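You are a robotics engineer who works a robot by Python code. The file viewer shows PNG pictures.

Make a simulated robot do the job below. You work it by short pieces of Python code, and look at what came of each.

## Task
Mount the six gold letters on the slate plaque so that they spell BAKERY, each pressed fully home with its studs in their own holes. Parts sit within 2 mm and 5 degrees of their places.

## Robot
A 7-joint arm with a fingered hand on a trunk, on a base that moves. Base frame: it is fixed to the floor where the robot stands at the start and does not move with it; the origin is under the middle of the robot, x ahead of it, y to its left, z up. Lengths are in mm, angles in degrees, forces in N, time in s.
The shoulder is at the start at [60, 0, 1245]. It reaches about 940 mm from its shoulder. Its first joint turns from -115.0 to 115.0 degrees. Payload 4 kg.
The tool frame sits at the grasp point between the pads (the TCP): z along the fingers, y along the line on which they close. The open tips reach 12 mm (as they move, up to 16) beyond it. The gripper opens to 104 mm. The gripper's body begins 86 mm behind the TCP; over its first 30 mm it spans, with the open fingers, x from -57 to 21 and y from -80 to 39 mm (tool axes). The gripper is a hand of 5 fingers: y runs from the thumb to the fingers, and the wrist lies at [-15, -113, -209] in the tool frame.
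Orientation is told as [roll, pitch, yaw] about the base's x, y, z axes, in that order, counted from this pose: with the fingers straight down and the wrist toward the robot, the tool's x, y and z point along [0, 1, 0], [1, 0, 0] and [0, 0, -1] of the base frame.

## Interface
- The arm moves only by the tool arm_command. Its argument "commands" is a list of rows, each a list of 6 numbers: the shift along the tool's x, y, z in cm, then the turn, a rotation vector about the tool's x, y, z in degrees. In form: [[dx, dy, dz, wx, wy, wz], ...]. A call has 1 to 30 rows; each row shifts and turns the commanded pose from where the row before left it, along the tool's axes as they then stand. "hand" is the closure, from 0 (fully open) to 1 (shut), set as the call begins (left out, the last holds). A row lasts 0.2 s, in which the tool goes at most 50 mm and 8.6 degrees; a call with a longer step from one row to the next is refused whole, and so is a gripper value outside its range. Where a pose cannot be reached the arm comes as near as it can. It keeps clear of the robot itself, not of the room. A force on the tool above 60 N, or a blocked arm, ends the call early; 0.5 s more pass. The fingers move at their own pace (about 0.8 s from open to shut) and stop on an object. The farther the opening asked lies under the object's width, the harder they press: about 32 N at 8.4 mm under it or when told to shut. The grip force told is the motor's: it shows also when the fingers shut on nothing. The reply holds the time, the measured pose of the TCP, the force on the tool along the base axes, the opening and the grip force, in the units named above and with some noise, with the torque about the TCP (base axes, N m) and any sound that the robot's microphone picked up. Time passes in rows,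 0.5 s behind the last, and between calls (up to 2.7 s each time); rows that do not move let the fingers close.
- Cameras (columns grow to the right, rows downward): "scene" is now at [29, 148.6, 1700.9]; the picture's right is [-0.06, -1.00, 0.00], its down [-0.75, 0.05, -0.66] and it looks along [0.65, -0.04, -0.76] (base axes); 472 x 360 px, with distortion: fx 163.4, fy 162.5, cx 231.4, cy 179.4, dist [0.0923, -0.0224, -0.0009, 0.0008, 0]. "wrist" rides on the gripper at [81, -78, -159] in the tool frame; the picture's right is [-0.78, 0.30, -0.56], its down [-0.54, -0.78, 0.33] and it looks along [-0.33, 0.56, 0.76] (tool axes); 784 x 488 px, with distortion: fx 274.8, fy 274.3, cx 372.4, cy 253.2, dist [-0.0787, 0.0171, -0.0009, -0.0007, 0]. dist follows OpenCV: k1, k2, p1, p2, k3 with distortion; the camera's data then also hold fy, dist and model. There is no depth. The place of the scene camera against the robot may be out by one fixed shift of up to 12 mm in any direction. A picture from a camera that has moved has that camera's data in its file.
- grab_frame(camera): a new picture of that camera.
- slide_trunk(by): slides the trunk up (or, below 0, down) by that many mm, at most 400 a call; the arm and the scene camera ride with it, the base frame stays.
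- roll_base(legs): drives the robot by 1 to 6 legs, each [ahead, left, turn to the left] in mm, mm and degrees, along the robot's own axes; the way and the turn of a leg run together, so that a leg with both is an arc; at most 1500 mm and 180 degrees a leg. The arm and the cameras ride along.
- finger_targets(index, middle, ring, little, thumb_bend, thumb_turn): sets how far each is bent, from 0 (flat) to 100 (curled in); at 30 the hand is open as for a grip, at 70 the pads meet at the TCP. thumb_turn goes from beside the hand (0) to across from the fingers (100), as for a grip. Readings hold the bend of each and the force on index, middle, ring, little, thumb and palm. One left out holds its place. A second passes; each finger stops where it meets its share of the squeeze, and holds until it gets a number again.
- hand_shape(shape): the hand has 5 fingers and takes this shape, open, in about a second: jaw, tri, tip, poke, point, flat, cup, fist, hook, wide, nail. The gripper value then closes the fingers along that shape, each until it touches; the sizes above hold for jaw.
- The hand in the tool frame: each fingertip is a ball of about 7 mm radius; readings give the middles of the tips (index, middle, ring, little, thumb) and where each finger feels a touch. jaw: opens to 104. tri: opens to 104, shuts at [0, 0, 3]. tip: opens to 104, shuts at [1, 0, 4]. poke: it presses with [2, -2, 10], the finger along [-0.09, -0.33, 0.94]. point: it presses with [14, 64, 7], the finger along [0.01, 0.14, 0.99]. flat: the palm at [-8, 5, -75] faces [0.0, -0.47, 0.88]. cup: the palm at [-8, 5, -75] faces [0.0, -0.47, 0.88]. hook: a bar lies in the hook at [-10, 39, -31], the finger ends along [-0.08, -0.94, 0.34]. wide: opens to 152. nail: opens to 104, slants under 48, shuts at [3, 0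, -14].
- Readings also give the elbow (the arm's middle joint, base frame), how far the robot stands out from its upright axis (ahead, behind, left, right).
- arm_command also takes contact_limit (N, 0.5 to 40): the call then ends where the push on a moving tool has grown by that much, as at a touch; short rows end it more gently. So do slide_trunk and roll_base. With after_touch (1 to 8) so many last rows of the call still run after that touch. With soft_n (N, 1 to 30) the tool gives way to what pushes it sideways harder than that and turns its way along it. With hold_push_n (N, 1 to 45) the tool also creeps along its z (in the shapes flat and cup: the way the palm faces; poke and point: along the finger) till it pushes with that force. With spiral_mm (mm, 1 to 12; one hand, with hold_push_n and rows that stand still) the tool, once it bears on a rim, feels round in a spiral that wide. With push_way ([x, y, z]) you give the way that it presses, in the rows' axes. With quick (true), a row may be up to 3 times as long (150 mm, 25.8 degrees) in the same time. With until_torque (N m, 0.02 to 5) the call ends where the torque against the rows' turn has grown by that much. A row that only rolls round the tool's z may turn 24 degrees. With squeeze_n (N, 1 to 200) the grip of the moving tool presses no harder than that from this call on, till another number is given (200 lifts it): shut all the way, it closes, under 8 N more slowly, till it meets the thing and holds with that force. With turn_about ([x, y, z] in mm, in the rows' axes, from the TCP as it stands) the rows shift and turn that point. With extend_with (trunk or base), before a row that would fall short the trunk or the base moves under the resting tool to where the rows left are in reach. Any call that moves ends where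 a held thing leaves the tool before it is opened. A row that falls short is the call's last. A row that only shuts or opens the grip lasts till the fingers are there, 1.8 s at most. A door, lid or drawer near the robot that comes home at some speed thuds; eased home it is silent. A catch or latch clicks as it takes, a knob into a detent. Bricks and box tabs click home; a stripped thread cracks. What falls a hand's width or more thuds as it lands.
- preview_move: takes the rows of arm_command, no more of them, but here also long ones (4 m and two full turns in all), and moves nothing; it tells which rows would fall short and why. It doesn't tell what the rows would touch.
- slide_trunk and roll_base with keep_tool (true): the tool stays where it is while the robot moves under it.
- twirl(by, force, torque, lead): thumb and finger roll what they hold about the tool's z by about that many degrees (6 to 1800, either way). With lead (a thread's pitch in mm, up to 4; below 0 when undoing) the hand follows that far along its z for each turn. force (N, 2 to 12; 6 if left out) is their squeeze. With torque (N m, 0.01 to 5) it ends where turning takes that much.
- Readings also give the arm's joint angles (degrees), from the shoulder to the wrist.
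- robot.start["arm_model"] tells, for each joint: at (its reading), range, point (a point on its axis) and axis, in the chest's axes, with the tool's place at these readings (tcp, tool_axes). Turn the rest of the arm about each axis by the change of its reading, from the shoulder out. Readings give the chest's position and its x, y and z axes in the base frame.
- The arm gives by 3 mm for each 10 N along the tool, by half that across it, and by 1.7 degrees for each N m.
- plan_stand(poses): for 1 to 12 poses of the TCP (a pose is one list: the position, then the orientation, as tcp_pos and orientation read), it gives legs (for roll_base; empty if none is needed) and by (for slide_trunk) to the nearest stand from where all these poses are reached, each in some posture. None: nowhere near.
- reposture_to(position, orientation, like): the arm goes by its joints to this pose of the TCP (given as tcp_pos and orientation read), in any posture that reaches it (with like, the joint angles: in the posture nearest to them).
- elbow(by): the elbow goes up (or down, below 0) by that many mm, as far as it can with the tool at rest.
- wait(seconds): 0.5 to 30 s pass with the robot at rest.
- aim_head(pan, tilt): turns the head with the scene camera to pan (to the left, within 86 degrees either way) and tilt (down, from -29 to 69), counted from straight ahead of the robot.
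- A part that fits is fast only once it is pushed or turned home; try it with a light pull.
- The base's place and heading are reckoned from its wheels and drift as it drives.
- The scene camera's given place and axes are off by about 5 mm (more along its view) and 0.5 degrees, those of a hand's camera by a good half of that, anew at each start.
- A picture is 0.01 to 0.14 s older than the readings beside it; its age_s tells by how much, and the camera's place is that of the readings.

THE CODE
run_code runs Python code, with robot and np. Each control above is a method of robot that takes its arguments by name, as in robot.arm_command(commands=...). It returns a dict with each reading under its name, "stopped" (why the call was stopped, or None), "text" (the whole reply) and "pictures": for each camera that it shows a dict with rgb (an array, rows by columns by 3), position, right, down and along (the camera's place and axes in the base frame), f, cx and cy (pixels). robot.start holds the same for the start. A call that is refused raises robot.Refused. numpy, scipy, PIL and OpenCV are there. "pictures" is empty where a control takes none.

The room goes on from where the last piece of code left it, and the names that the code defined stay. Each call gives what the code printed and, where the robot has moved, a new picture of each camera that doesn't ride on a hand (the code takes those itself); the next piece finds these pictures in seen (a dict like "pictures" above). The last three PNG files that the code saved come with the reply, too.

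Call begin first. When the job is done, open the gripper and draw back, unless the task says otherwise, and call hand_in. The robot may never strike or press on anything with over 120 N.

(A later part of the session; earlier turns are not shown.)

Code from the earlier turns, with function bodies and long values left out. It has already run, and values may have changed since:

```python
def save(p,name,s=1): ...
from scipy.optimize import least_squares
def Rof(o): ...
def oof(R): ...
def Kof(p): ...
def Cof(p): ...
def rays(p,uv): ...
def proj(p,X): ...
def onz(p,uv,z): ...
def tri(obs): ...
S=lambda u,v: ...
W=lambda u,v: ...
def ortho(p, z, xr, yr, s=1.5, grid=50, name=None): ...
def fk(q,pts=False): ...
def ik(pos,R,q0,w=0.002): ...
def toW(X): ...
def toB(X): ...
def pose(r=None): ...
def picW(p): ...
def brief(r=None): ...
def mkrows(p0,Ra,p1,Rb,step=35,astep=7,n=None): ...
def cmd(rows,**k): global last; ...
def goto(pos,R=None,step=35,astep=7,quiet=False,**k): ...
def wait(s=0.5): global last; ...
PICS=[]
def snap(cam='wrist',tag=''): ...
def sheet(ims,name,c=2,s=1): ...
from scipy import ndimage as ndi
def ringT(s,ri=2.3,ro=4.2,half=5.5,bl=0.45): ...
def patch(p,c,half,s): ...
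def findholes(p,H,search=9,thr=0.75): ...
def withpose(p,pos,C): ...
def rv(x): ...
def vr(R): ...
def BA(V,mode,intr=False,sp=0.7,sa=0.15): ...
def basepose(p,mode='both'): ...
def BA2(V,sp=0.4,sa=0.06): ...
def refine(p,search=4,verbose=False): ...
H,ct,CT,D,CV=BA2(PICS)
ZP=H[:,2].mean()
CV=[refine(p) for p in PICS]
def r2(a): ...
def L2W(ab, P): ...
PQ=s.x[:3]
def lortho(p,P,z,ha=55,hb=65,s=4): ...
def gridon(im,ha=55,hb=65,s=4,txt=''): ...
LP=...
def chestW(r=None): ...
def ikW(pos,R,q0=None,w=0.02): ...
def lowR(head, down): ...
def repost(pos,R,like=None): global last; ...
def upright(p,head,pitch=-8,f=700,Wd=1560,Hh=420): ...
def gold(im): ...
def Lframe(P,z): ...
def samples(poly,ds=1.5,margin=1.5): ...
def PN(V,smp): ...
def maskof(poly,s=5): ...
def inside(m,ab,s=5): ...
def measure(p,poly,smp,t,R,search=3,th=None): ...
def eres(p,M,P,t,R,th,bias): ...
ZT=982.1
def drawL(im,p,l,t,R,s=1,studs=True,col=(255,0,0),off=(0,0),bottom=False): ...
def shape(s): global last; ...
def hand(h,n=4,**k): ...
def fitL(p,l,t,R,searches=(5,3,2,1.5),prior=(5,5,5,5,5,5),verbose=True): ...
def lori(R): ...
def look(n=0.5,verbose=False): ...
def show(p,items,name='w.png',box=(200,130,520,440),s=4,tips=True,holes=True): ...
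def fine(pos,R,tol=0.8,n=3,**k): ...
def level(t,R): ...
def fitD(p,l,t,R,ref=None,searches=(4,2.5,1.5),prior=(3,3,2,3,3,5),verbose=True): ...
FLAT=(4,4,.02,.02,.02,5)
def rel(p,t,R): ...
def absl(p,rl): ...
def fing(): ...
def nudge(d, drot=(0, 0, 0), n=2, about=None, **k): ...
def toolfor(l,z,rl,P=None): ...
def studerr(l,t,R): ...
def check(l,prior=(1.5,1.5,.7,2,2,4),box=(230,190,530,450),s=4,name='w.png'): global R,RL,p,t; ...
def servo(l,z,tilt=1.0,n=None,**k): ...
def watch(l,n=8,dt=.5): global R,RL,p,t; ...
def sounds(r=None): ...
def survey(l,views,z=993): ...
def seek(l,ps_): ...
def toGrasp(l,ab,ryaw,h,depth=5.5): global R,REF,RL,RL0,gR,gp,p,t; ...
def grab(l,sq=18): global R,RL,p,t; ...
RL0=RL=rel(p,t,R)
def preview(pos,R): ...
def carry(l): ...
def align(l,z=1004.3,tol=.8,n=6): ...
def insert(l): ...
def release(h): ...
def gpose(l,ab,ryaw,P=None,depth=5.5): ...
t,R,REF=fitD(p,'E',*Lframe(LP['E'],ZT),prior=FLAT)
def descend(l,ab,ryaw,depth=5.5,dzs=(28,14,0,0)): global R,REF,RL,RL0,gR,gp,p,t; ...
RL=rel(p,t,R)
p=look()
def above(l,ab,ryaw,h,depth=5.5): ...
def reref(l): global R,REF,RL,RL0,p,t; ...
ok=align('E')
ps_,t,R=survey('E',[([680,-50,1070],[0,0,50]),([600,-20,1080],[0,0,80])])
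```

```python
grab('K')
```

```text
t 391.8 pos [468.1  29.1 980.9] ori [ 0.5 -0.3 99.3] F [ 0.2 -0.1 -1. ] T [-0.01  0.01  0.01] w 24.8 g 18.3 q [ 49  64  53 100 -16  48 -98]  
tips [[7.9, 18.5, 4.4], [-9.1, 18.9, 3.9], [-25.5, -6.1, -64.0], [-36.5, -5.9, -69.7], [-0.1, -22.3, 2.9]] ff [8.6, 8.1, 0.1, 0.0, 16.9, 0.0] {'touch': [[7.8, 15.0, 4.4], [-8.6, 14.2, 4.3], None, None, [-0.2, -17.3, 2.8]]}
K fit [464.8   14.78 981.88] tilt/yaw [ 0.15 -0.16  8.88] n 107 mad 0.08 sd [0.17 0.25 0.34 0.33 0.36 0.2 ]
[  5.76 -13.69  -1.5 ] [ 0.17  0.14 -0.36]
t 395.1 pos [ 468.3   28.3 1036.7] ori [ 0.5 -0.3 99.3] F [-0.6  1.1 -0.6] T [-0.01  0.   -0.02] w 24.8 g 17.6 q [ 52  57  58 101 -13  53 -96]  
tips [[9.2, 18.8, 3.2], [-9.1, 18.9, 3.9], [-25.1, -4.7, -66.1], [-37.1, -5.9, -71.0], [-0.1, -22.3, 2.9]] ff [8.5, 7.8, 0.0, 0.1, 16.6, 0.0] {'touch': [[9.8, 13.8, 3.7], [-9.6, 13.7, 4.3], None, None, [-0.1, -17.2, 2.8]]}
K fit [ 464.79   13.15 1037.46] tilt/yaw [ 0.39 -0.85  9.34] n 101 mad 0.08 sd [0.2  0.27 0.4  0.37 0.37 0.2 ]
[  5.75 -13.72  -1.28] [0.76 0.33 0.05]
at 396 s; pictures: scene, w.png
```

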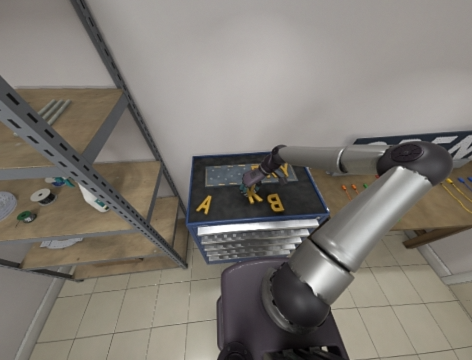

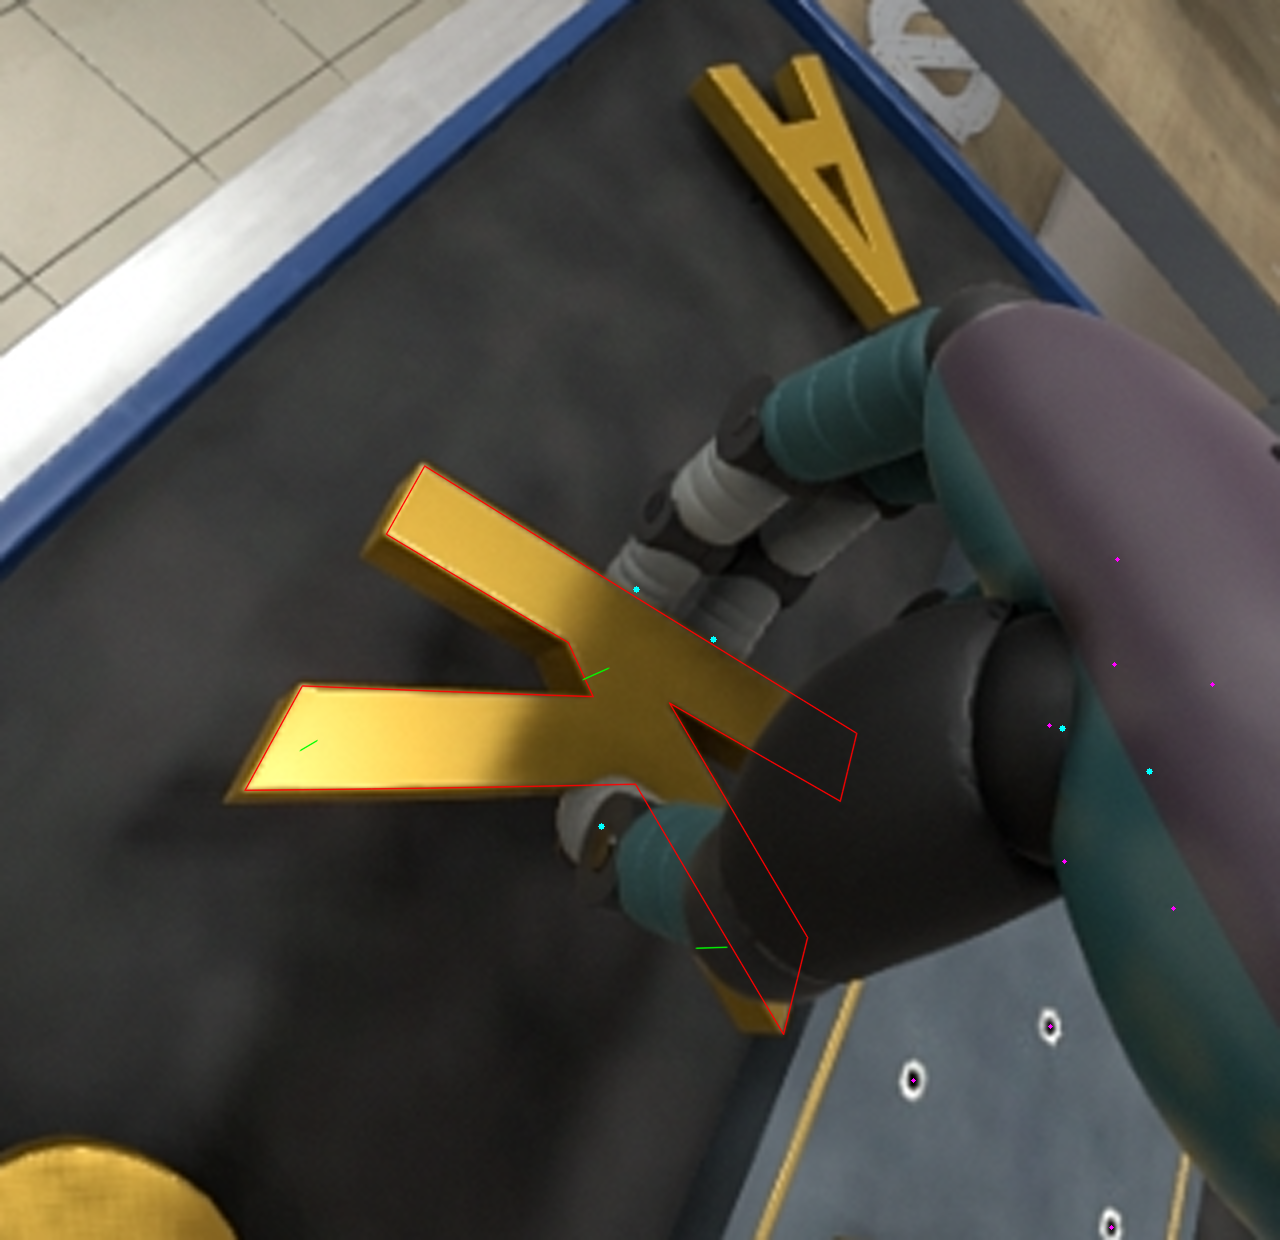

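```python
carry('K');ok=align('K');print(ok)
if ok: insert('K')
```

```text
t 397.2 pos [ 467.7   29.8 1063.4] ori [ 0.5 -0.3 99.3] F [ 0.   0.1 -0.2] T [-0.02 -0.   -0.02] w 24.8 g 18.5 q [ 53  54  60 101 -11  56 -95]  
preview: every row is in reach
fingertips at the last pose, as now bent (base frame): [[763.0, 181.0, 1059.0], [780.0, 187.0, 1059.0], [804.0, 171.0, 1129.0], [816.0, 174.0, 1134.0], [786.0, 145.0, 1060.0]]
t 399.7 pos [ 645.2   52.7 1063.6] ori [ 0.7  0.6 89.6] F [ 0.2 -0.3 -1. ] T [-0.03 -0.01  0.02] w 24.5 g 17.7 q [ 30  67  52  62 -11  66 -87]  
t 401.7 pos [ 641.8   50.8 1021. ] ori [ 1.2 -0.2 89.7] F [-0.1 -0.1 -0.6] T [ 0.02 -0.01 -0.01] w 24.0 g 18.1 q [ 30  71  51  62 -12  63 -89]  
holes [0, 1, 2, 4, 5, 7] d [ 0.86 -0.39 -0.15  0.01 -0.08 -0.01] rms 0.0433215721393765
K fit [ 635.89   37.32 1021.2 ] tilt/yaw [ 0.23 -0.63 -1.71] n 89 mad 0.05 sd [0.22 0.21 0.36 0.32 0.47 0.23]
in hand [  6.12 -13.39  -0.76] [ 1.44  0.34 -1.3 ] 
stud tips - holes [[-0.8, -0.9, 19.4], [-1.5, -1.9, 19.7], [-1.6, 0.1, 18.8]] meanF [-0.25 -0.08 -0.39]
servo [  1.28   0.85 -12.19] [-0.22  0.64  1.39]
t 403.3 pos [ 643.    51.7 1008.8] ori [ 1.9 -0.2 91.1] F [ 0.3 -0.3  0.4] T [ 0.03  0.02 -0.03] w 24.9 g 17.7 q [ 29  73  51  60 -12  64 -90]  
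holes [0, 1, 2, 4, 5, 7] d [ 0.24 -0.04 -0.33 -0.03 -0.    0.05] rms 0.03399834264868805
K fit [ 638.21   38.25 1009.24] tilt/yaw [-0.71  0.11  1.43] n 86 mad 0.06 sd [0.22 0.24 0.41 0.33 0.46 0.24]
in hand [  5.19 -13.23  -1.1 ] [ 1.28 -0.63  0.32] 
stud tips - holes [[0.2, -0.3, 7.1], [1.4, 0.9, 7.4], [1.2, -1.5, 7.6]] meanF [-0.53  0.   -0.43]
holes [0, 1, 2, 4, 5] d [ 0.04 -0.01  0.35  0.02 -0.   -0.06] rms 0.029815489403845874
K fit [ 635.78   38.49 1003.87] tilt/yaw [-0.81  0.68  0.27] n 82 mad 0.05 sd [0.26 0.28 0.54 0.37 0.48 0.25]
in hand [  5.43 -13.32  -1.19] [ 0.87 -0.63  0.26] 
stud tips - holes [[-2.1, -0.1, 1.7], [-1.6, 0.3, 1.7], [-1.7, -0.5, 2.7]] meanF [-0.18  0.28 -0.62]
holes [0, 1, 2, 4, 5] d [-0.55  0.17  0.08  0.03  0.02 -0.05] rms 0.022282236449063002
K fit [ 636.79   38.05 1003.43] tilt/yaw [-0.07  0.22 -1.86] n 93 mad 0.08 sd [0.22 0.24 0.44 0.31 0.49 0.25]
in hand [  6.08 -13.18  -0.85] [ 1.44 -0.24 -1.54] 
stud tips - holes [[-0.1, -0.3, 1.5], [-1.0, -1.4, 1.4], [-1.1, 0.8, 1.7]] meanF [-0.13 -0.24 -0.68]
holes [0, 1, 2, 4, 5] d [ 0.26  0.54  0.81  0.03  0.01 -0.02] rms 0.023401661451675614
K fit [ 636.99   37.81 1005.12] tilt/yaw [-0.36  0.65 -0.56] n 85 mad 0.07 sd [0.24 0.27 0.52 0.36 0.5  0.27]
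in hand [  6.22 -13.22  -1.03] [ 1.02 -0.48 -1.32] 
stud tips - holes [[-0.6, -0.6, 3.1], [-0.6, -0.8, 2.8], [-0.7, -0.4, 3.8]] meanF [-0.15  0.06 -0.14]
holes [0, 1, 2, 4, 5] d [ 0.22  0.01  0.43  0.02  0.04 -0.01] rms 0.0341997630943644
K fit [ 638.65   37.9  1004.36] tilt/yaw [-0.22  0.33 -0.21] n 90 mad 0.07 sd [0.23 0.25 0.45 0.32 0.46 0.25]
in hand [  5.99 -13.66  -1.61] [ 1.37 -0.44 -1.01] 
stud tips - holes [[1.1, -0.5, 2.4], [1.3, -0.4, 2.3], [1.1, -0.5, 2.8]] meanF [ 0.43  0.07 -0.72]
holes [0, 1, 2, 4, 5] d [ 0.01 -0.39  0.32  0.02 -0.   -0.02] rms 0.028564201271630438
K fit [ 637.91   38.06 1004.25] tilt/yaw [ 0.26 -0.31 -0.61] n 102 mad 0.1 sd [0.21 0.25 0.44 0.31 0.5  0.26]
in hand [  5.86 -13.62  -1.29] [ 2.04  0.05 -1.37] 
stud tips - holes [[0.7, -0.1, 2.4], [0.7, -0.4, 2.5], [0.5, 0.1, 2.1]] meanF [-0.34 -0.2  -0.08]
True
t 413.2 pos [642.4  53.1 998.1] ori [ 2.1 -0.5 90.7] F [2.7 0.3 1. ] T [ 0.   -0.02 -0.02] w 24.7 g 17.9 q [ 29  74  50  60 -12  64 -90] STOP stopped in row 8: the force on the tool changed by as much as was asked; the commanded pose now lies on the row's line, as far along as the tool got 
holes [0, 1, 2, 4, 5] d [ 0.18 -0.87 -0.25  0.   -0.01 -0.  ] rms 0.028889080678781886
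K fit [637.19  38.45 999.11] tilt/yaw [-0.15 -0.51  0.59] n 80 mad 0.06 sd [0.29 0.28 0.55 0.46 0.54 0.28]
in hand [  5.59 -13.58  -1.2 ] [ 2.02 -0.34 -0.07] 
stud tips - holes [[-0.3, 0.1, -2.9], [0.3, 0.7, -2.4], [0.2, -0.5, -3.1]] meanF [2.88 0.16 1.22]
[642.42  52.87 998.  ] [3.53 0.54 1.21] [10.5, 8.0, 0.0, 0.0, 18.6, 0.0]
[642.32  52.58 995.3 ] [2.23 0.19 0.82] [10.2, 7.8, 0.0, 0.0, 18.9, 0.0]
[642.13  52.65 994.9 ] [ 2.43 -0.01  0.77] [10.1, 7.7, 0.0, 0.1, 18.9, 0.0]
[642.8   52.73 994.2 ] [3.09 0.18 0.93] [10.1, 7.7, 0.0, 0.0, 19.2, 0.0]
[642.07  52.78 992.1 ] [2.77 0.11 0.39] [9.7, 7.5, 0.0, 0.0, 18.8, 0.0]
holes [0, 1, 2, 4, 5] d [ 0.16 -0.06  0.15 -0.01 -0.01 -0.03] rms 0.039246952861496924
K fit [637.4   38.71 993.65] tilt/yaw [-0.08 -0.72 -0.52] n 78 mad 0.07 sd [0.3  0.28 0.54 0.5  0.63 0.34]
in hand [  5.4  -13.43  -1.11] [ 2.32 -0.21 -1.35] 
stud tips - holes [[0.4, 0.4, -8.3], [0.4, 0.2, -7.7], [0.2, 0.6, -8.7]] meanF [2.56 0.09 0.58]
at 420 s; pictures: scene, w.png
```

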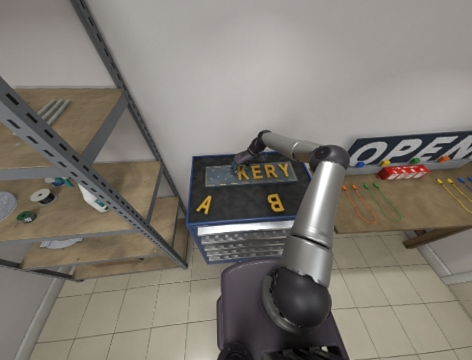

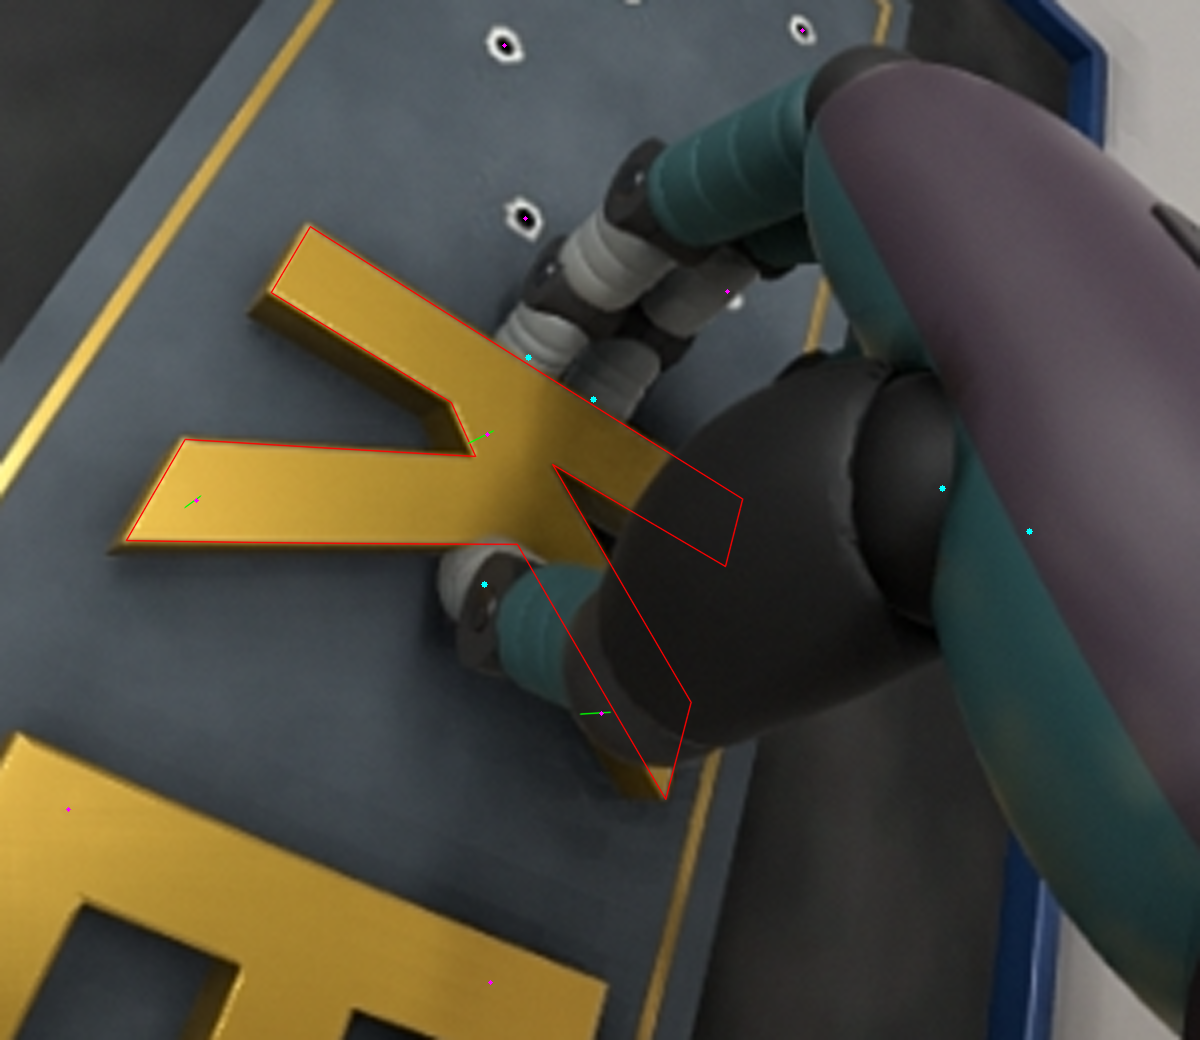

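```python
nudge([0,0,-1],n=2,contact_limit=4)
release(0.6)
ps_,t,R=survey('K',[([680,30,1070],[0,0,50]),([580,120,1080],[0,0,70])])
LP['A']=seek('A',ps_)
BRD=np.array([-242.,242,-66,66])
def bpts(B):
    a=np.arange(-232,233,8.);b=np.arange(-56,57,6.)
    P=np.r_[np.c_[0*b+B[0],b],np.c_[0*b+B[1],b],np.c_[a,0*a+B[2]],np.c_[a,0*a+B[3]]]
    side=np.r_[0*b,0*b+1,0*a+2,0*a+3].astype(int);N=np.where((side<2)[:,None],[1.,0],[0,1.])
    xy=L2W(P,PQ);Nw=L2W(N,[0,0,PQ[2]])
    return np.c_[xy,ZP+.0005*(xy[:,0]-640)+.0005*xy[:,1]],np.c_[Nw,0*side],side
def findborder(q,B):
    X,N,side=bpts(B);g=np.arange(-7,7.01,.2);Gd=gold(q['rgb'])
    cc=(X-q['position'])@Cof(q);uv0=proj(q,X)
    uv=proj(q,(X[:,None]+g[None,:,None]*N[:,None]).reshape(-1,3)).reshape(len(X),-1,2)
    ok=(cc[:,2]>.5*np.linalg.norm(cc,axis=1))&(uv[...,0].min(1)>2)&(uv[...,0].max(1)<781)&(uv[...,1].min(1)>2)&(uv[...,1].max(1)<485)&(np.linalg.norm(cc,axis=1)<380)
    v=ndi.map_coordinates(Gd,[uv[...,1],uv[...,0]],order=1,mode='nearest')
    bg=(v[:,:6].mean(1)+v[:,-6:].mean(1))/2;pk=v.max(1)
    ok&=(v[:,:6].max(1)<-4)&(v[:,-6:].max(1)<-4)&(pk>35)
    w=np.clip(v-(bg+.3*(pk-bg))[:,None],0,None);off=(w*g).sum(1)/np.maximum(w.sum(1),1e-6);wd=(w>0).sum(1)*.2
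    ok&=(wd<6)&(np.abs(off)<3.5)
    return X[ok]+off[ok,None]*N[ok],N[ok],side[ok],off[ok],X[ok]
for it in range(2):
    o=[findborder(q,BRD) for q in CV];sd=np.concatenate([x[2] for x in o]);of=np.concatenate([x[3] for x in o])
    print([(round(np.median(of[sd==k]),2),round(of[sd==k].std(),2),int((sd==k).sum())) for k in range(4)]);BRD=BRD+[np.median(of[sd==k]) for k in range(4)]
print(BRD)
def refine(p,search=4,verbose=False):
    t,R=basepose(p);q=withpose(p,t+R@ct,R@CT)
    hs=findholes(q,H,search=search,thr=.85);ids=list(hs)
    Xm,N,side,off,X0=findborder(q,BRD);uvb=proj(q,Xm) if len(Xm) else None
    if len(Xm):
        tg=proj(q,Xm+np.c_[-N[:,1],N[:,0],N[:,2]])-uvb;tg/=np.linalg.norm(tg,axis=1)[:,None];n2=np.c_[tg[:,1],-tg[:,0]]
    uv=np.array([hs[i][0] for i in ids])
    def f(d):
        R2=rv(d[3:])@R;qq=withpose(p,t+d[:3]+R2@ct,R2@CT);r_=[]
        if ids:r_.append(((proj(qq,H[ids])-uv)/.07).ravel())
        if len(Xm):r_.append(((proj(qq,X0)-uvb)*n2).sum(1)/.25)
        return np.concatenate(r_+[d[:3]/.5,d[3:]/.07])
    s=least_squares(f,np.zeros(6),loss='soft_l1',f_scale=2);d=s.x
    R=rv(d[3:])@R;t=t+d[:3]
    if verbose:print('holes',ids,'border',np.bincount(side,minlength=4),'d',d,'nrms',np.sqrt(np.mean(s.fun**2)).round(2))
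    q=withpose(p,t+R@ct,R@CT);q['T']=t;q['RT']=R;q['holes']=hs
    return q
for q in PICS[-4:]: refine(q,verbose=True)
```

```text
t 423.1 pos [642.4  51.8 992.5] ori [ 2.2 -0.5 90.9] F [-0.2 -1.   1.1] T [ 0.    0.   -0.03] w 42.5 g 0.0 q [ 29  74  50  60 -12  63 -91]  
tips [[8.4, 28.0, 3.7], [-9.5, 27.2, 3.7], [-25.3, -6.9, -56.3], [-36.0, -7.5, -62.4], [0.2, -29.7, 3.0]] ff [0.1, 0.4, 0.0, 0.0, 0.1, 0.1] {'touch': [None, [-13.8, 26.6, 11.1], None, None, None]}
t 425.8 pos [ 641.5   52.  1063.6] ori [ 2.1 -0.4 90.9] F [ 0.5 -0.5  0. ] T [-0.01 -0.03  0.02] w 42.6 g 0.0 q [ 30  68  52  60 -10  68 -88]  
holes [0, 1, 2, 3, 4, 5] d [-0.34  0.17 -0.15  0.    0.02 -0.02] rms 0.020453810068551712
holes [1, 4] d [-0.45 -0.08 -0.33 -0.01  0.02  0.01] rms 0.005391705138759512
K fit [636.73  38.41 992.15] tilt/yaw [-0.42  0.26 -0.27] n 320 mad 0.09 sd [0.07 0.02 0.09 0.17 0.09 0.04]
stud tips - holes [[-0.8, -0.0, -9.9], [-0.6, -0.0, -9.8], [-0.8, -0.0, -9.4]]
A fit [458.35 246.73 982.09] tilt/yaw [ -0.     0.01 -24.68] n 206 mad 0.07 sd [0.03 0.03 0.03 0.02 0.03 0.03]
  was [458.19 246.51 -24.66]
numpy/_core/fromnumeric.py:3860: RuntimeWarning: Mean of empty slice.
  return _methods._mean(a, axis=axis, dtype=dtype,
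numpy/_core/_methods.py:144: RuntimeWarning: invalid value encountered in scalar divide
  ret = ret.dtype.type(ret / rcount)
numpy/_core/_methods.py:222: RuntimeWarning: Degrees of freedom <= 0 for slice
  ret = _var(a, axis=axis, dtype=dtype, out=out, ddof=ddof,
numpy/_core/_methods.py:180: RuntimeWarning: invalid value encountered in divide
  arrmean = um.true_divide(arrmean, div, out=arrmean,
numpy/_core/_methods.py:214: RuntimeWarning: invalid value encountered in scalar divide
  ret = ret.dtype.type(ret / rcount)
[(np.float64(-3.26), np.float64(0.05), 42), (np.float64(nan), np.float64(nan), 0), (np.float64(0.28), np.float64(0.07), 813), (np.float64(-0.42), np.float64(0.07), 358)]
[(np.float64(-0.04), np.float64(0.05), 74), (np.float64(nan), np.float64(nan), 0), (np.float64(0.0), np.float64(0.07), 818), (np.float64(0.0), np.float64(0.07), 359)]
[-245.29     nan  -65.72   65.58]
holes [0, 1, 2, 4, 5] border [ 0  0 38 10] d [ 0.19 -0.87 -0.35  0.04  0.02  0.01] nrms 0.4
holes [0, 1, 2, 4, 5] border [ 0  0 38 10] d [ 0.07 -0.18  0.22 -0.    0.02 -0.04] nrms 0.37
holes [0, 1, 2, 3, 4, 5] border [13  0 36 40] d [-0.4   0.09  0.06 -0.01  0.02 -0.01] nrms 0.35
holes [1, 4] border [ 2  0 31  2] d [-0.7  -0.14 -0.13 -0.02 -0.   -0.03] nrms 0.35
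at 430 s; pictures: scene
```

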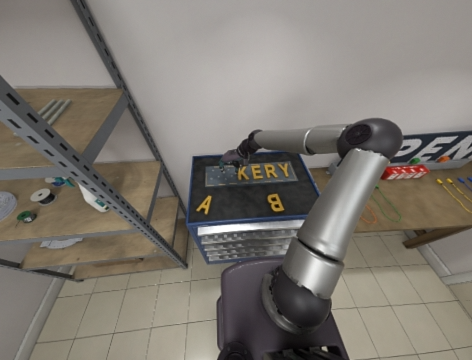

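```python
above('A',(0,0),90,0.49)
descend('A',(0,0),90,depth=5.5,dzs=(24,12,0,0))
```

```text
preview: every row is in reach
fingertips at the last pose, as now bent (base frame): [[532.0, 317.0, 1068.0], [549.0, 316.0, 1068.0], [562.0, 279.0, 1128.0], [573.0, 278.0, 1133.0], [535.0, 260.0, 1069.0]]
t 432.8 pos [ 457.9  248.5 1073.6] ori [ 0.   0.1 65.7] F [-0.5 -0.   0. ] T [-0.03 -0.03 -0.01] w 51.7 g 0.0 q [ 18  38  48 113  -1  13 -48]  
t 436.2 pos [ 458.7  246.3 1018.2] ori [ 0.2  0.  65.2] F [-0.3  0.2  0.1] T [-0.01 -0.02  0.05] w 51.7 g 0.1 q [ 15  45  43 113  -4   6 -49]  
A fit [458.29 246.94 982.1 ] tilt/yaw [  0.     0.   -24.67] n 124 mad 0.07 sd [0.04 0.03 0.02 0.02 0.02 0.04]
24 corr [  0.22   1.04 -15.04] [ 0.   -0.14  0.25]
A fit [458.14 246.92 982.1 ] tilt/yaw [  0.     0.   -24.59] n 137 mad 0.08 sd [0.04 0.03 0.02 0.02 0.02 0.05]
12 corr [  0.43  -0.   -11.84] [ 0.03 -0.15  0.31]
A fit [458.17 246.92 982.11] tilt/yaw [  0.     0.   -24.62] n 151 mad 0.1 sd [0.03 0.03 0.02 0.02 0.02 0.04]
0 corr [  0.52  -0.01 -12.51] [ 0.01 -0.12  0.3 ]
A fit [458.15 248.64 982.11] tilt/yaw [  0.01   0.   -24.54] n 132 mad 0.1 sd [0.03 0.03 0.02 0.02 0.02 0.05]
0 corr [-1.33 -0.09  2.58] [-0.04 -0.12  0.29]
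A fit [457.71 247.99 982.12] tilt/yaw [  0.01   0.01 -24.5 ] n 134 mad 0.13 sd [0.04 0.03 0.02 0.02 0.02 0.05]
rel [0.25 1.15 0.09]
tips [[8.1, 33.6, 3.9], [-9.0, 33.8, 4.1], [-25.3, -6.9, -56.3], [-36.2, -7.7, -61.5], [0.0, -33.8, 2.6]] ff [0.0, 0.1, 0.1, 0.0, 0.1, 0.0] {}
tips in letter frame [[-32.5, -7.7, -3.8], [-32.6, 9.4, -4.1], [35.0, 0.0, -2.5]]
at 443 s; pictures: scene, w.png
```

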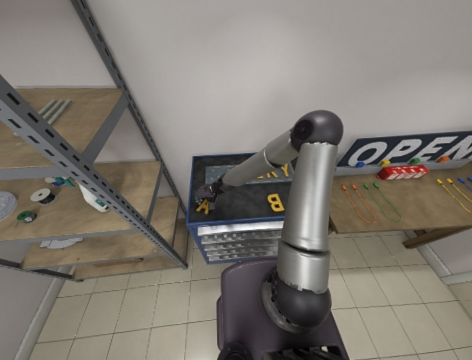

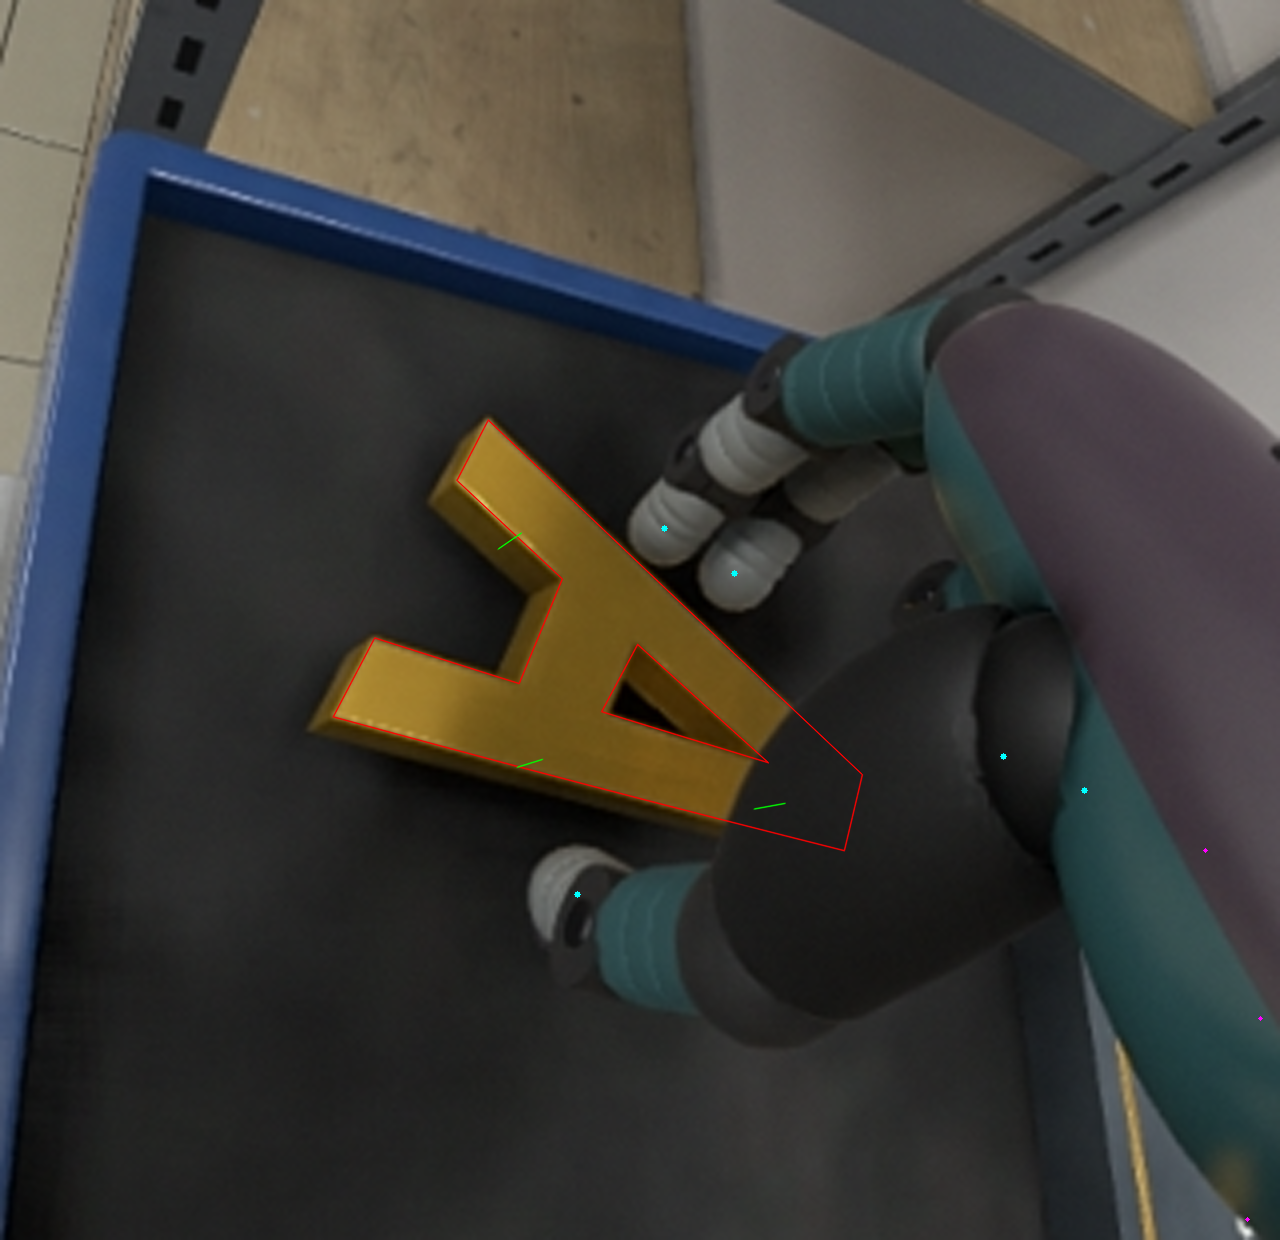

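```python
BRD[1]=245.3
for i in range(2):
    p=look(verbose=True);t,R,_=fitD(p,'A',*Lframe(LP['A'],ZT),prior=(3,3,3,.05,.05,3));rl=rel(p,t,R);print(rl[0],p['T'])
    dz=-(rl[0][2]+1.7)
    if abs(dz)<.8:break
    nudge([0,0,dz*.7])
reref('A')
```

```text
holes [] border [0 0 6 0] d [ 0.3  -0.    0.43 -0.01 -0.02  0.01] nrms 0.33
A fit [457.2  247.62 983.1 ] tilt/yaw [ -0.02   0.   -24.61] n 144 mad 0.08 sd [0.07 0.05 0.12 0.05 0.05 0.05]
[ 0.63  0.6  -0.87] [457.52 246.82 982.23]
holes [] border [0 0 5 0] d [ 0.26 -0.    0.36 -0.01 -0.01  0.01] nrms 0.29
A fit [458.05 246.92 982.41] tilt/yaw [ -0.03  -0.   -24.62] n 141 mad 0.06 sd [0.07 0.05 0.12 0.05 0.05 0.05]
[ 0.31 -0.3  -0.68] [458.46 247.06 981.72]
A fit [457.89 247.72 982.12] tilt/yaw [  0.01   0.01 -24.52] n 140 mad 0.11 sd [0.04 0.03 0.02 0.02 0.02 0.05]
[ 0.99 -0.12 -0.74]
at 446 s; pictures: scene
```

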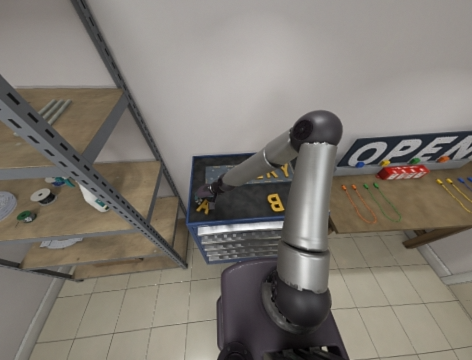

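```python
nudge([0,0,-1.0])
p=look(verbose=True);t,R,REF=fitD(p,'A',*Lframe(LP['A'],ZT),prior=(.3,.3,.3,.05,.05,3));RL0=RL=rel(p,t,R);print(RL0[0])
grab('A',sq=16)
```

```text
holes [] border [0 0 6 0] d [ 0.06 -0.    0.08  0.   -0.   -0.  ] nrms 0.13
A fit [457.84 247.71 982.55] tilt/yaw [ -0.02  -0.01 -24.64] n 138 mad 0.07 sd [0.07 0.05 0.11 0.05 0.05 0.05]
[ 1.14 -0.4  -3.23]
t 449.7 pos [458.6 247.6 979.3] ori [ 0.2 -0.1 65.2] F [-0.4  0.4  0.5] T [ 0.01  0.01 -0.01] w 30.5 g 14.3 q [ 12  51  40 112  -6   1 -50]  
tips [[8.2, 22.8, 4.3], [-9.8, 18.6, 3.2], [-24.2, -6.0, -64.3], [-36.3, -6.7, -69.0], [-0.6, -24.6, 3.4]] ff [5.8, 5.7, 0.0, 0.1, 11.3, 0.1] {'touch': [[9.1, 18.1, 3.6], [-7.2, 13.9, 2.9], None, None, [1.3, -20.2, 3.1]]}
A fit [456.58 246.93 982.63] tilt/yaw [ -0.53   0.33 -23.76] n 125 mad 0.06 sd [0.07 0.05 0.16 0.14 0.18 0.08]
[ 1.95 -1.58 -3.32] [-0.34 -0.56  0.89]
t 453.0 pos [ 461.6  247.8 1037.3] ori [ 0.2  0.  65.2] F [ 0.2  0.3 -1.4] T [ 0.02 -0.03 -0.03] w 30.2 g 15.7 q [ 16  43  45 113  -4   8 -48]  
tips [[7.1, 23.2, 4.0], [-9.4, 19.5, 3.1], [-24.9, -3.6, -66.3], [-36.5, -4.2, -69.1], [0.4, -25.3, 3.1]] ff [7.2, 7.5, 0.0, 0.1, 14.5, 0.0] {'touch': [[9.1, 18.5, 3.5], [-7.2, 14.0, 3.0], None, None, [1.0, -19.5, 2.4]]}
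A fit [ 457.59  246.49 1039.87] tilt/yaw [  0.05  -0.15 -25.47] n 128 mad 0.08 sd [0.08 0.06 0.17 0.15 0.19 0.08]
[ 2.35 -1.83 -3.27] [ 0.12  0.06 -0.77]
at 454 s; pictures: scene, w.png
```

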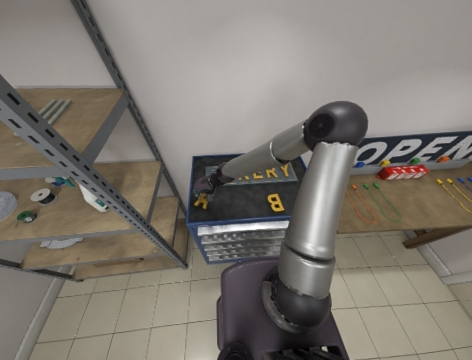

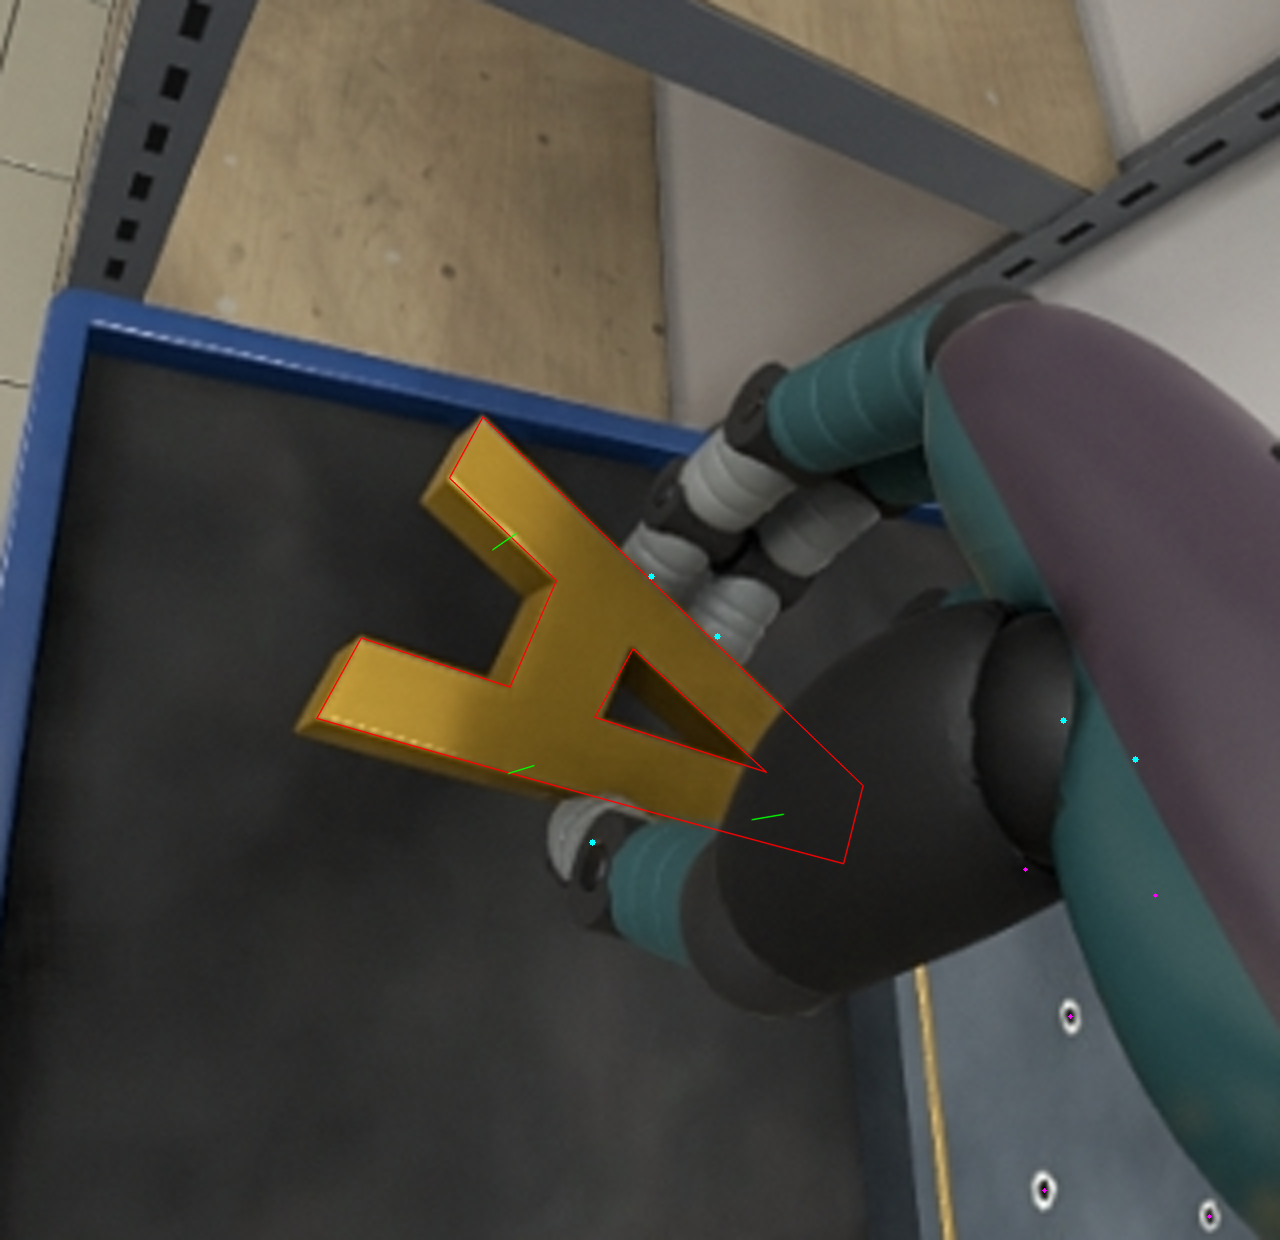

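```python
carry('A');ok=align('A');print(ok)
if ok: insert('A')
```

```text
t 455.2 pos [ 458.3  247.8 1062.4] ori [ 0.2  0.  65.2] F [ 0.2  0.2 -0.1] T [-0.01 -0.03 -0.01] w 30.2 g 15.8 q [ 18  39  47 113  -2  12 -47]  
preview: every row is in reach
fingertips at the last pose, as now bent (base frame): [[737.0, 248.0, 1057.0], [754.0, 250.0, 1058.0], [778.0, 234.0, 1127.0], [789.0, 237.0, 1131.0], [761.0, 206.0, 1058.0]]
t 458.1 pos [ 639.9  118.6 1063.1] ori [ 0.4 -0.2 90.3] F [-0.4  0.9 -0.9] T [0.02 0.   0.01] w 30.2 g 15.9 q [ 26  67  54  64 -12  61 -82]  
t 460.2 pos [ 641.5  119.8 1016.9] ori [-0.1  0.5 90.3] F [-0.2  0.5  0.6] T [-0.02  0.03  0.03] w 29.6 g 15.7 q [ 25  71  52  65 -14  57 -84]  
holes [1, 2, 4] border [ 2  0 30 11] d [-0.86 -0.21  0.2  -0.02 -0.    0.03] nrms 0.38
A fit [ 639.    118.41 1019.23] tilt/yaw [ 0.01  0.04 -0.86] n 127 mad 0.1 sd [0.07 0.09 0.18 0.17 0.22 0.1 ]
in hand [ 1.95 -1.25 -2.53] [-0.23  0.47 -1.33] 
stud tips - holes [[1.2, -0.1, 17.2], [1.4, 0.6, 17.3], [1.1, 0.3, 17.3]] meanF [-0.16  0.12 -0.07]
servo [ -1.23  -0.28 -10.23] [-0.01 -0.04  0.55]
t 462.0 pos [ 639.5  119.3 1007.1] ori [ 0.   0.4 90.7] F [-0.6 -0.7 -0.6] T [-0.05 -0.    0.  ] w 29.0 g 15.9 q [ 24  72  52  65 -14  56 -84]  
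holes [1, 2] border [ 3  0 30 11] d [-0.16 -0.01  0.83 -0.01 -0.01 -0.01] nrms 0.32
A fit [ 637.51  118.03 1009.68] tilt/yaw [-0.31 -1.09  0.14] n 118 mad 0.11 sd [0.09 0.1  0.2  0.18 0.27 0.13]
in hand [ 1.85 -1.08 -2.22] [ 0.92  0.12 -0.83] 
stud tips - holes [[0.2, 0.1, 8.5], [-0.0, -0.5, 7.1], [0.3, -0.3, 7.6]] meanF [-0.   -0.06 -0.28]
holes [1, 2] border [ 1  0 30  9] d [ 0.14 -0.06  0.06  0.    0.    0.01] nrms 0.24
A fit [ 638.2   117.74 1002.93] tilt/yaw [ 0.12 -0.05  1.26] n 102 mad 0.07 sd [0.08 0.13 0.27 0.22 0.23 0.1 ]
in hand [ 1.09 -1.05 -1.9 ] [0.49 0.52 0.8 ] 
stud tips - holes [[0.5, 0.7, 1.0], [-0.1, -1.2, 1.0], [0.9, -0.6, 1.0]] meanF [-0.02  0.08 -0.34]
holes [1, 2] border [ 4  0 30  8] d [ 0.16 -0.57  0.29  0.03  0.01 -0.  ] nrms 0.35
A fit [ 637.51  117.7  1004.47] tilt/yaw [-0.18  0.08  0.35] n 110 mad 0.09 sd [0.08 0.12 0.24 0.2  0.21 0.1 ]
in hand [ 1.25 -1.21 -2.29] [0.36 0.27 0.74] 
stud tips - holes [[-0.3, -0.1, 2.4], [-0.6, -0.9, 2.5], [-0.1, -0.7, 2.6]] meanF [-0.18  0.04 -0.52]
holes [1, 2] border [ 1  0 30  9] d [-0.8  -0.82  0.68  0.   -0.01 -0.12] nrms 0.56
A fit [ 637.18  118.22 1003.39] tilt/yaw [ 0.05 -0.08 -1.22] n 97 mad 0.08 sd [0.09 0.12 0.26 0.22 0.27 0.13]
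in hand [ 1.65 -1.13 -2.15] [ 0.6   0.52 -0.35] 
stud tips - holes [[-0.6, -0.6, 1.5], [-0.3, 0.6, 1.4], [-0.8, 0.2, 1.4]] meanF [-0.02 -0.33 -0.12]
holes [1, 2] border [ 4  0 30  9] d [-0.84 -1.36  0.16 -0.04 -0.    0.02] nrms 0.57
A fit [ 637.45  117.9  1005.85] tilt/yaw [-0.19  0.18 -0.64] n 111 mad 0.1 sd [0.08 0.1  0.2  0.18 0.25 0.12]
in hand [ 1.68 -1.22 -2.35] [ 0.38  0.3  -0.27] 
stud tips - holes [[-0.4, -0.6, 3.8], [-0.3, -0.2, 3.9], [-0.5, -0.3, 4.0]] meanF [-0.02 -0.09 -0.46]
True
t 470.0 pos [640.3 120.1 996.4] ori [ 0.7  0.5 89.4] F [-0.6 -0.6  1. ] T [0. 0. 0.] w 29.6 g 15.6 q [ 24  72  51  64 -14  56 -84]  
holes [1, 2] border [ 2  0 30  9] d [-0.05 -0.05  0.13  0.    0.    0.01] nrms 0.27
A fit [638.45 118.41 998.79] tilt/yaw [-0.01 -0.31 -0.31] n 96 mad 0.09 sd [0.09 0.13 0.27 0.21 0.26 0.12]
in hand [ 1.63 -1.2  -2.22] [0.9  0.48 0.05] 
stud tips - holes [[0.8, 0.2, -3.0], [0.8, 0.3, -3.3], [0.8, 0.2, -3.2]] meanF [-0.89 -0.16 -0.03]
[640.02 119.93 995.2 ] [-0.23  0.82  0.3 ] [7.5, 7.6, 0.0, 0.1, 14.5, 0.1]
[639.48 121.09 994.2 ] [ 0.07 -0.07 -0.58] [7.4, 7.6, 0.0, 0.0, 14.6, 0.0]
[641.04 120.41 993.  ] [-0.03 -0.14 -0.57] [7.3, 7.6, 0.0, 0.1, 14.7, 0.0]
[640.62 120.99 991.1 ] [ 0.22  0.2  -0.17] [7.8, 7.5, 0.0, 0.0, 14.8, 0.1]
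[639.76 118.64 991.1 ] [1.38 0.28 3.02] [10.5, 7.7, 0.0, 0.0, 15.2, 0.0]
holes [1, 2] border [ 4  0 29  8] d [-0.37  0.34  0.26 -0.01  0.   -0.04] nrms 0.25
A fit [638.05 117.9  994.08] tilt/yaw [ 0.33 -0.09 -0.5 ] n 89 mad 0.07 sd [0.1  0.14 0.3  0.25 0.27 0.13]
in hand [ 1.43 -1.24 -2.24] [ 0.61  0.6  -0.04] 
stud tips - holes [[0.3, -0.3, -7.8], [0.3, -0.0, -7.8], [0.3, -0.1, -8.0]] meanF [1.25 0.05 3.14]
at 477 s; pictures: scene, w.png
```

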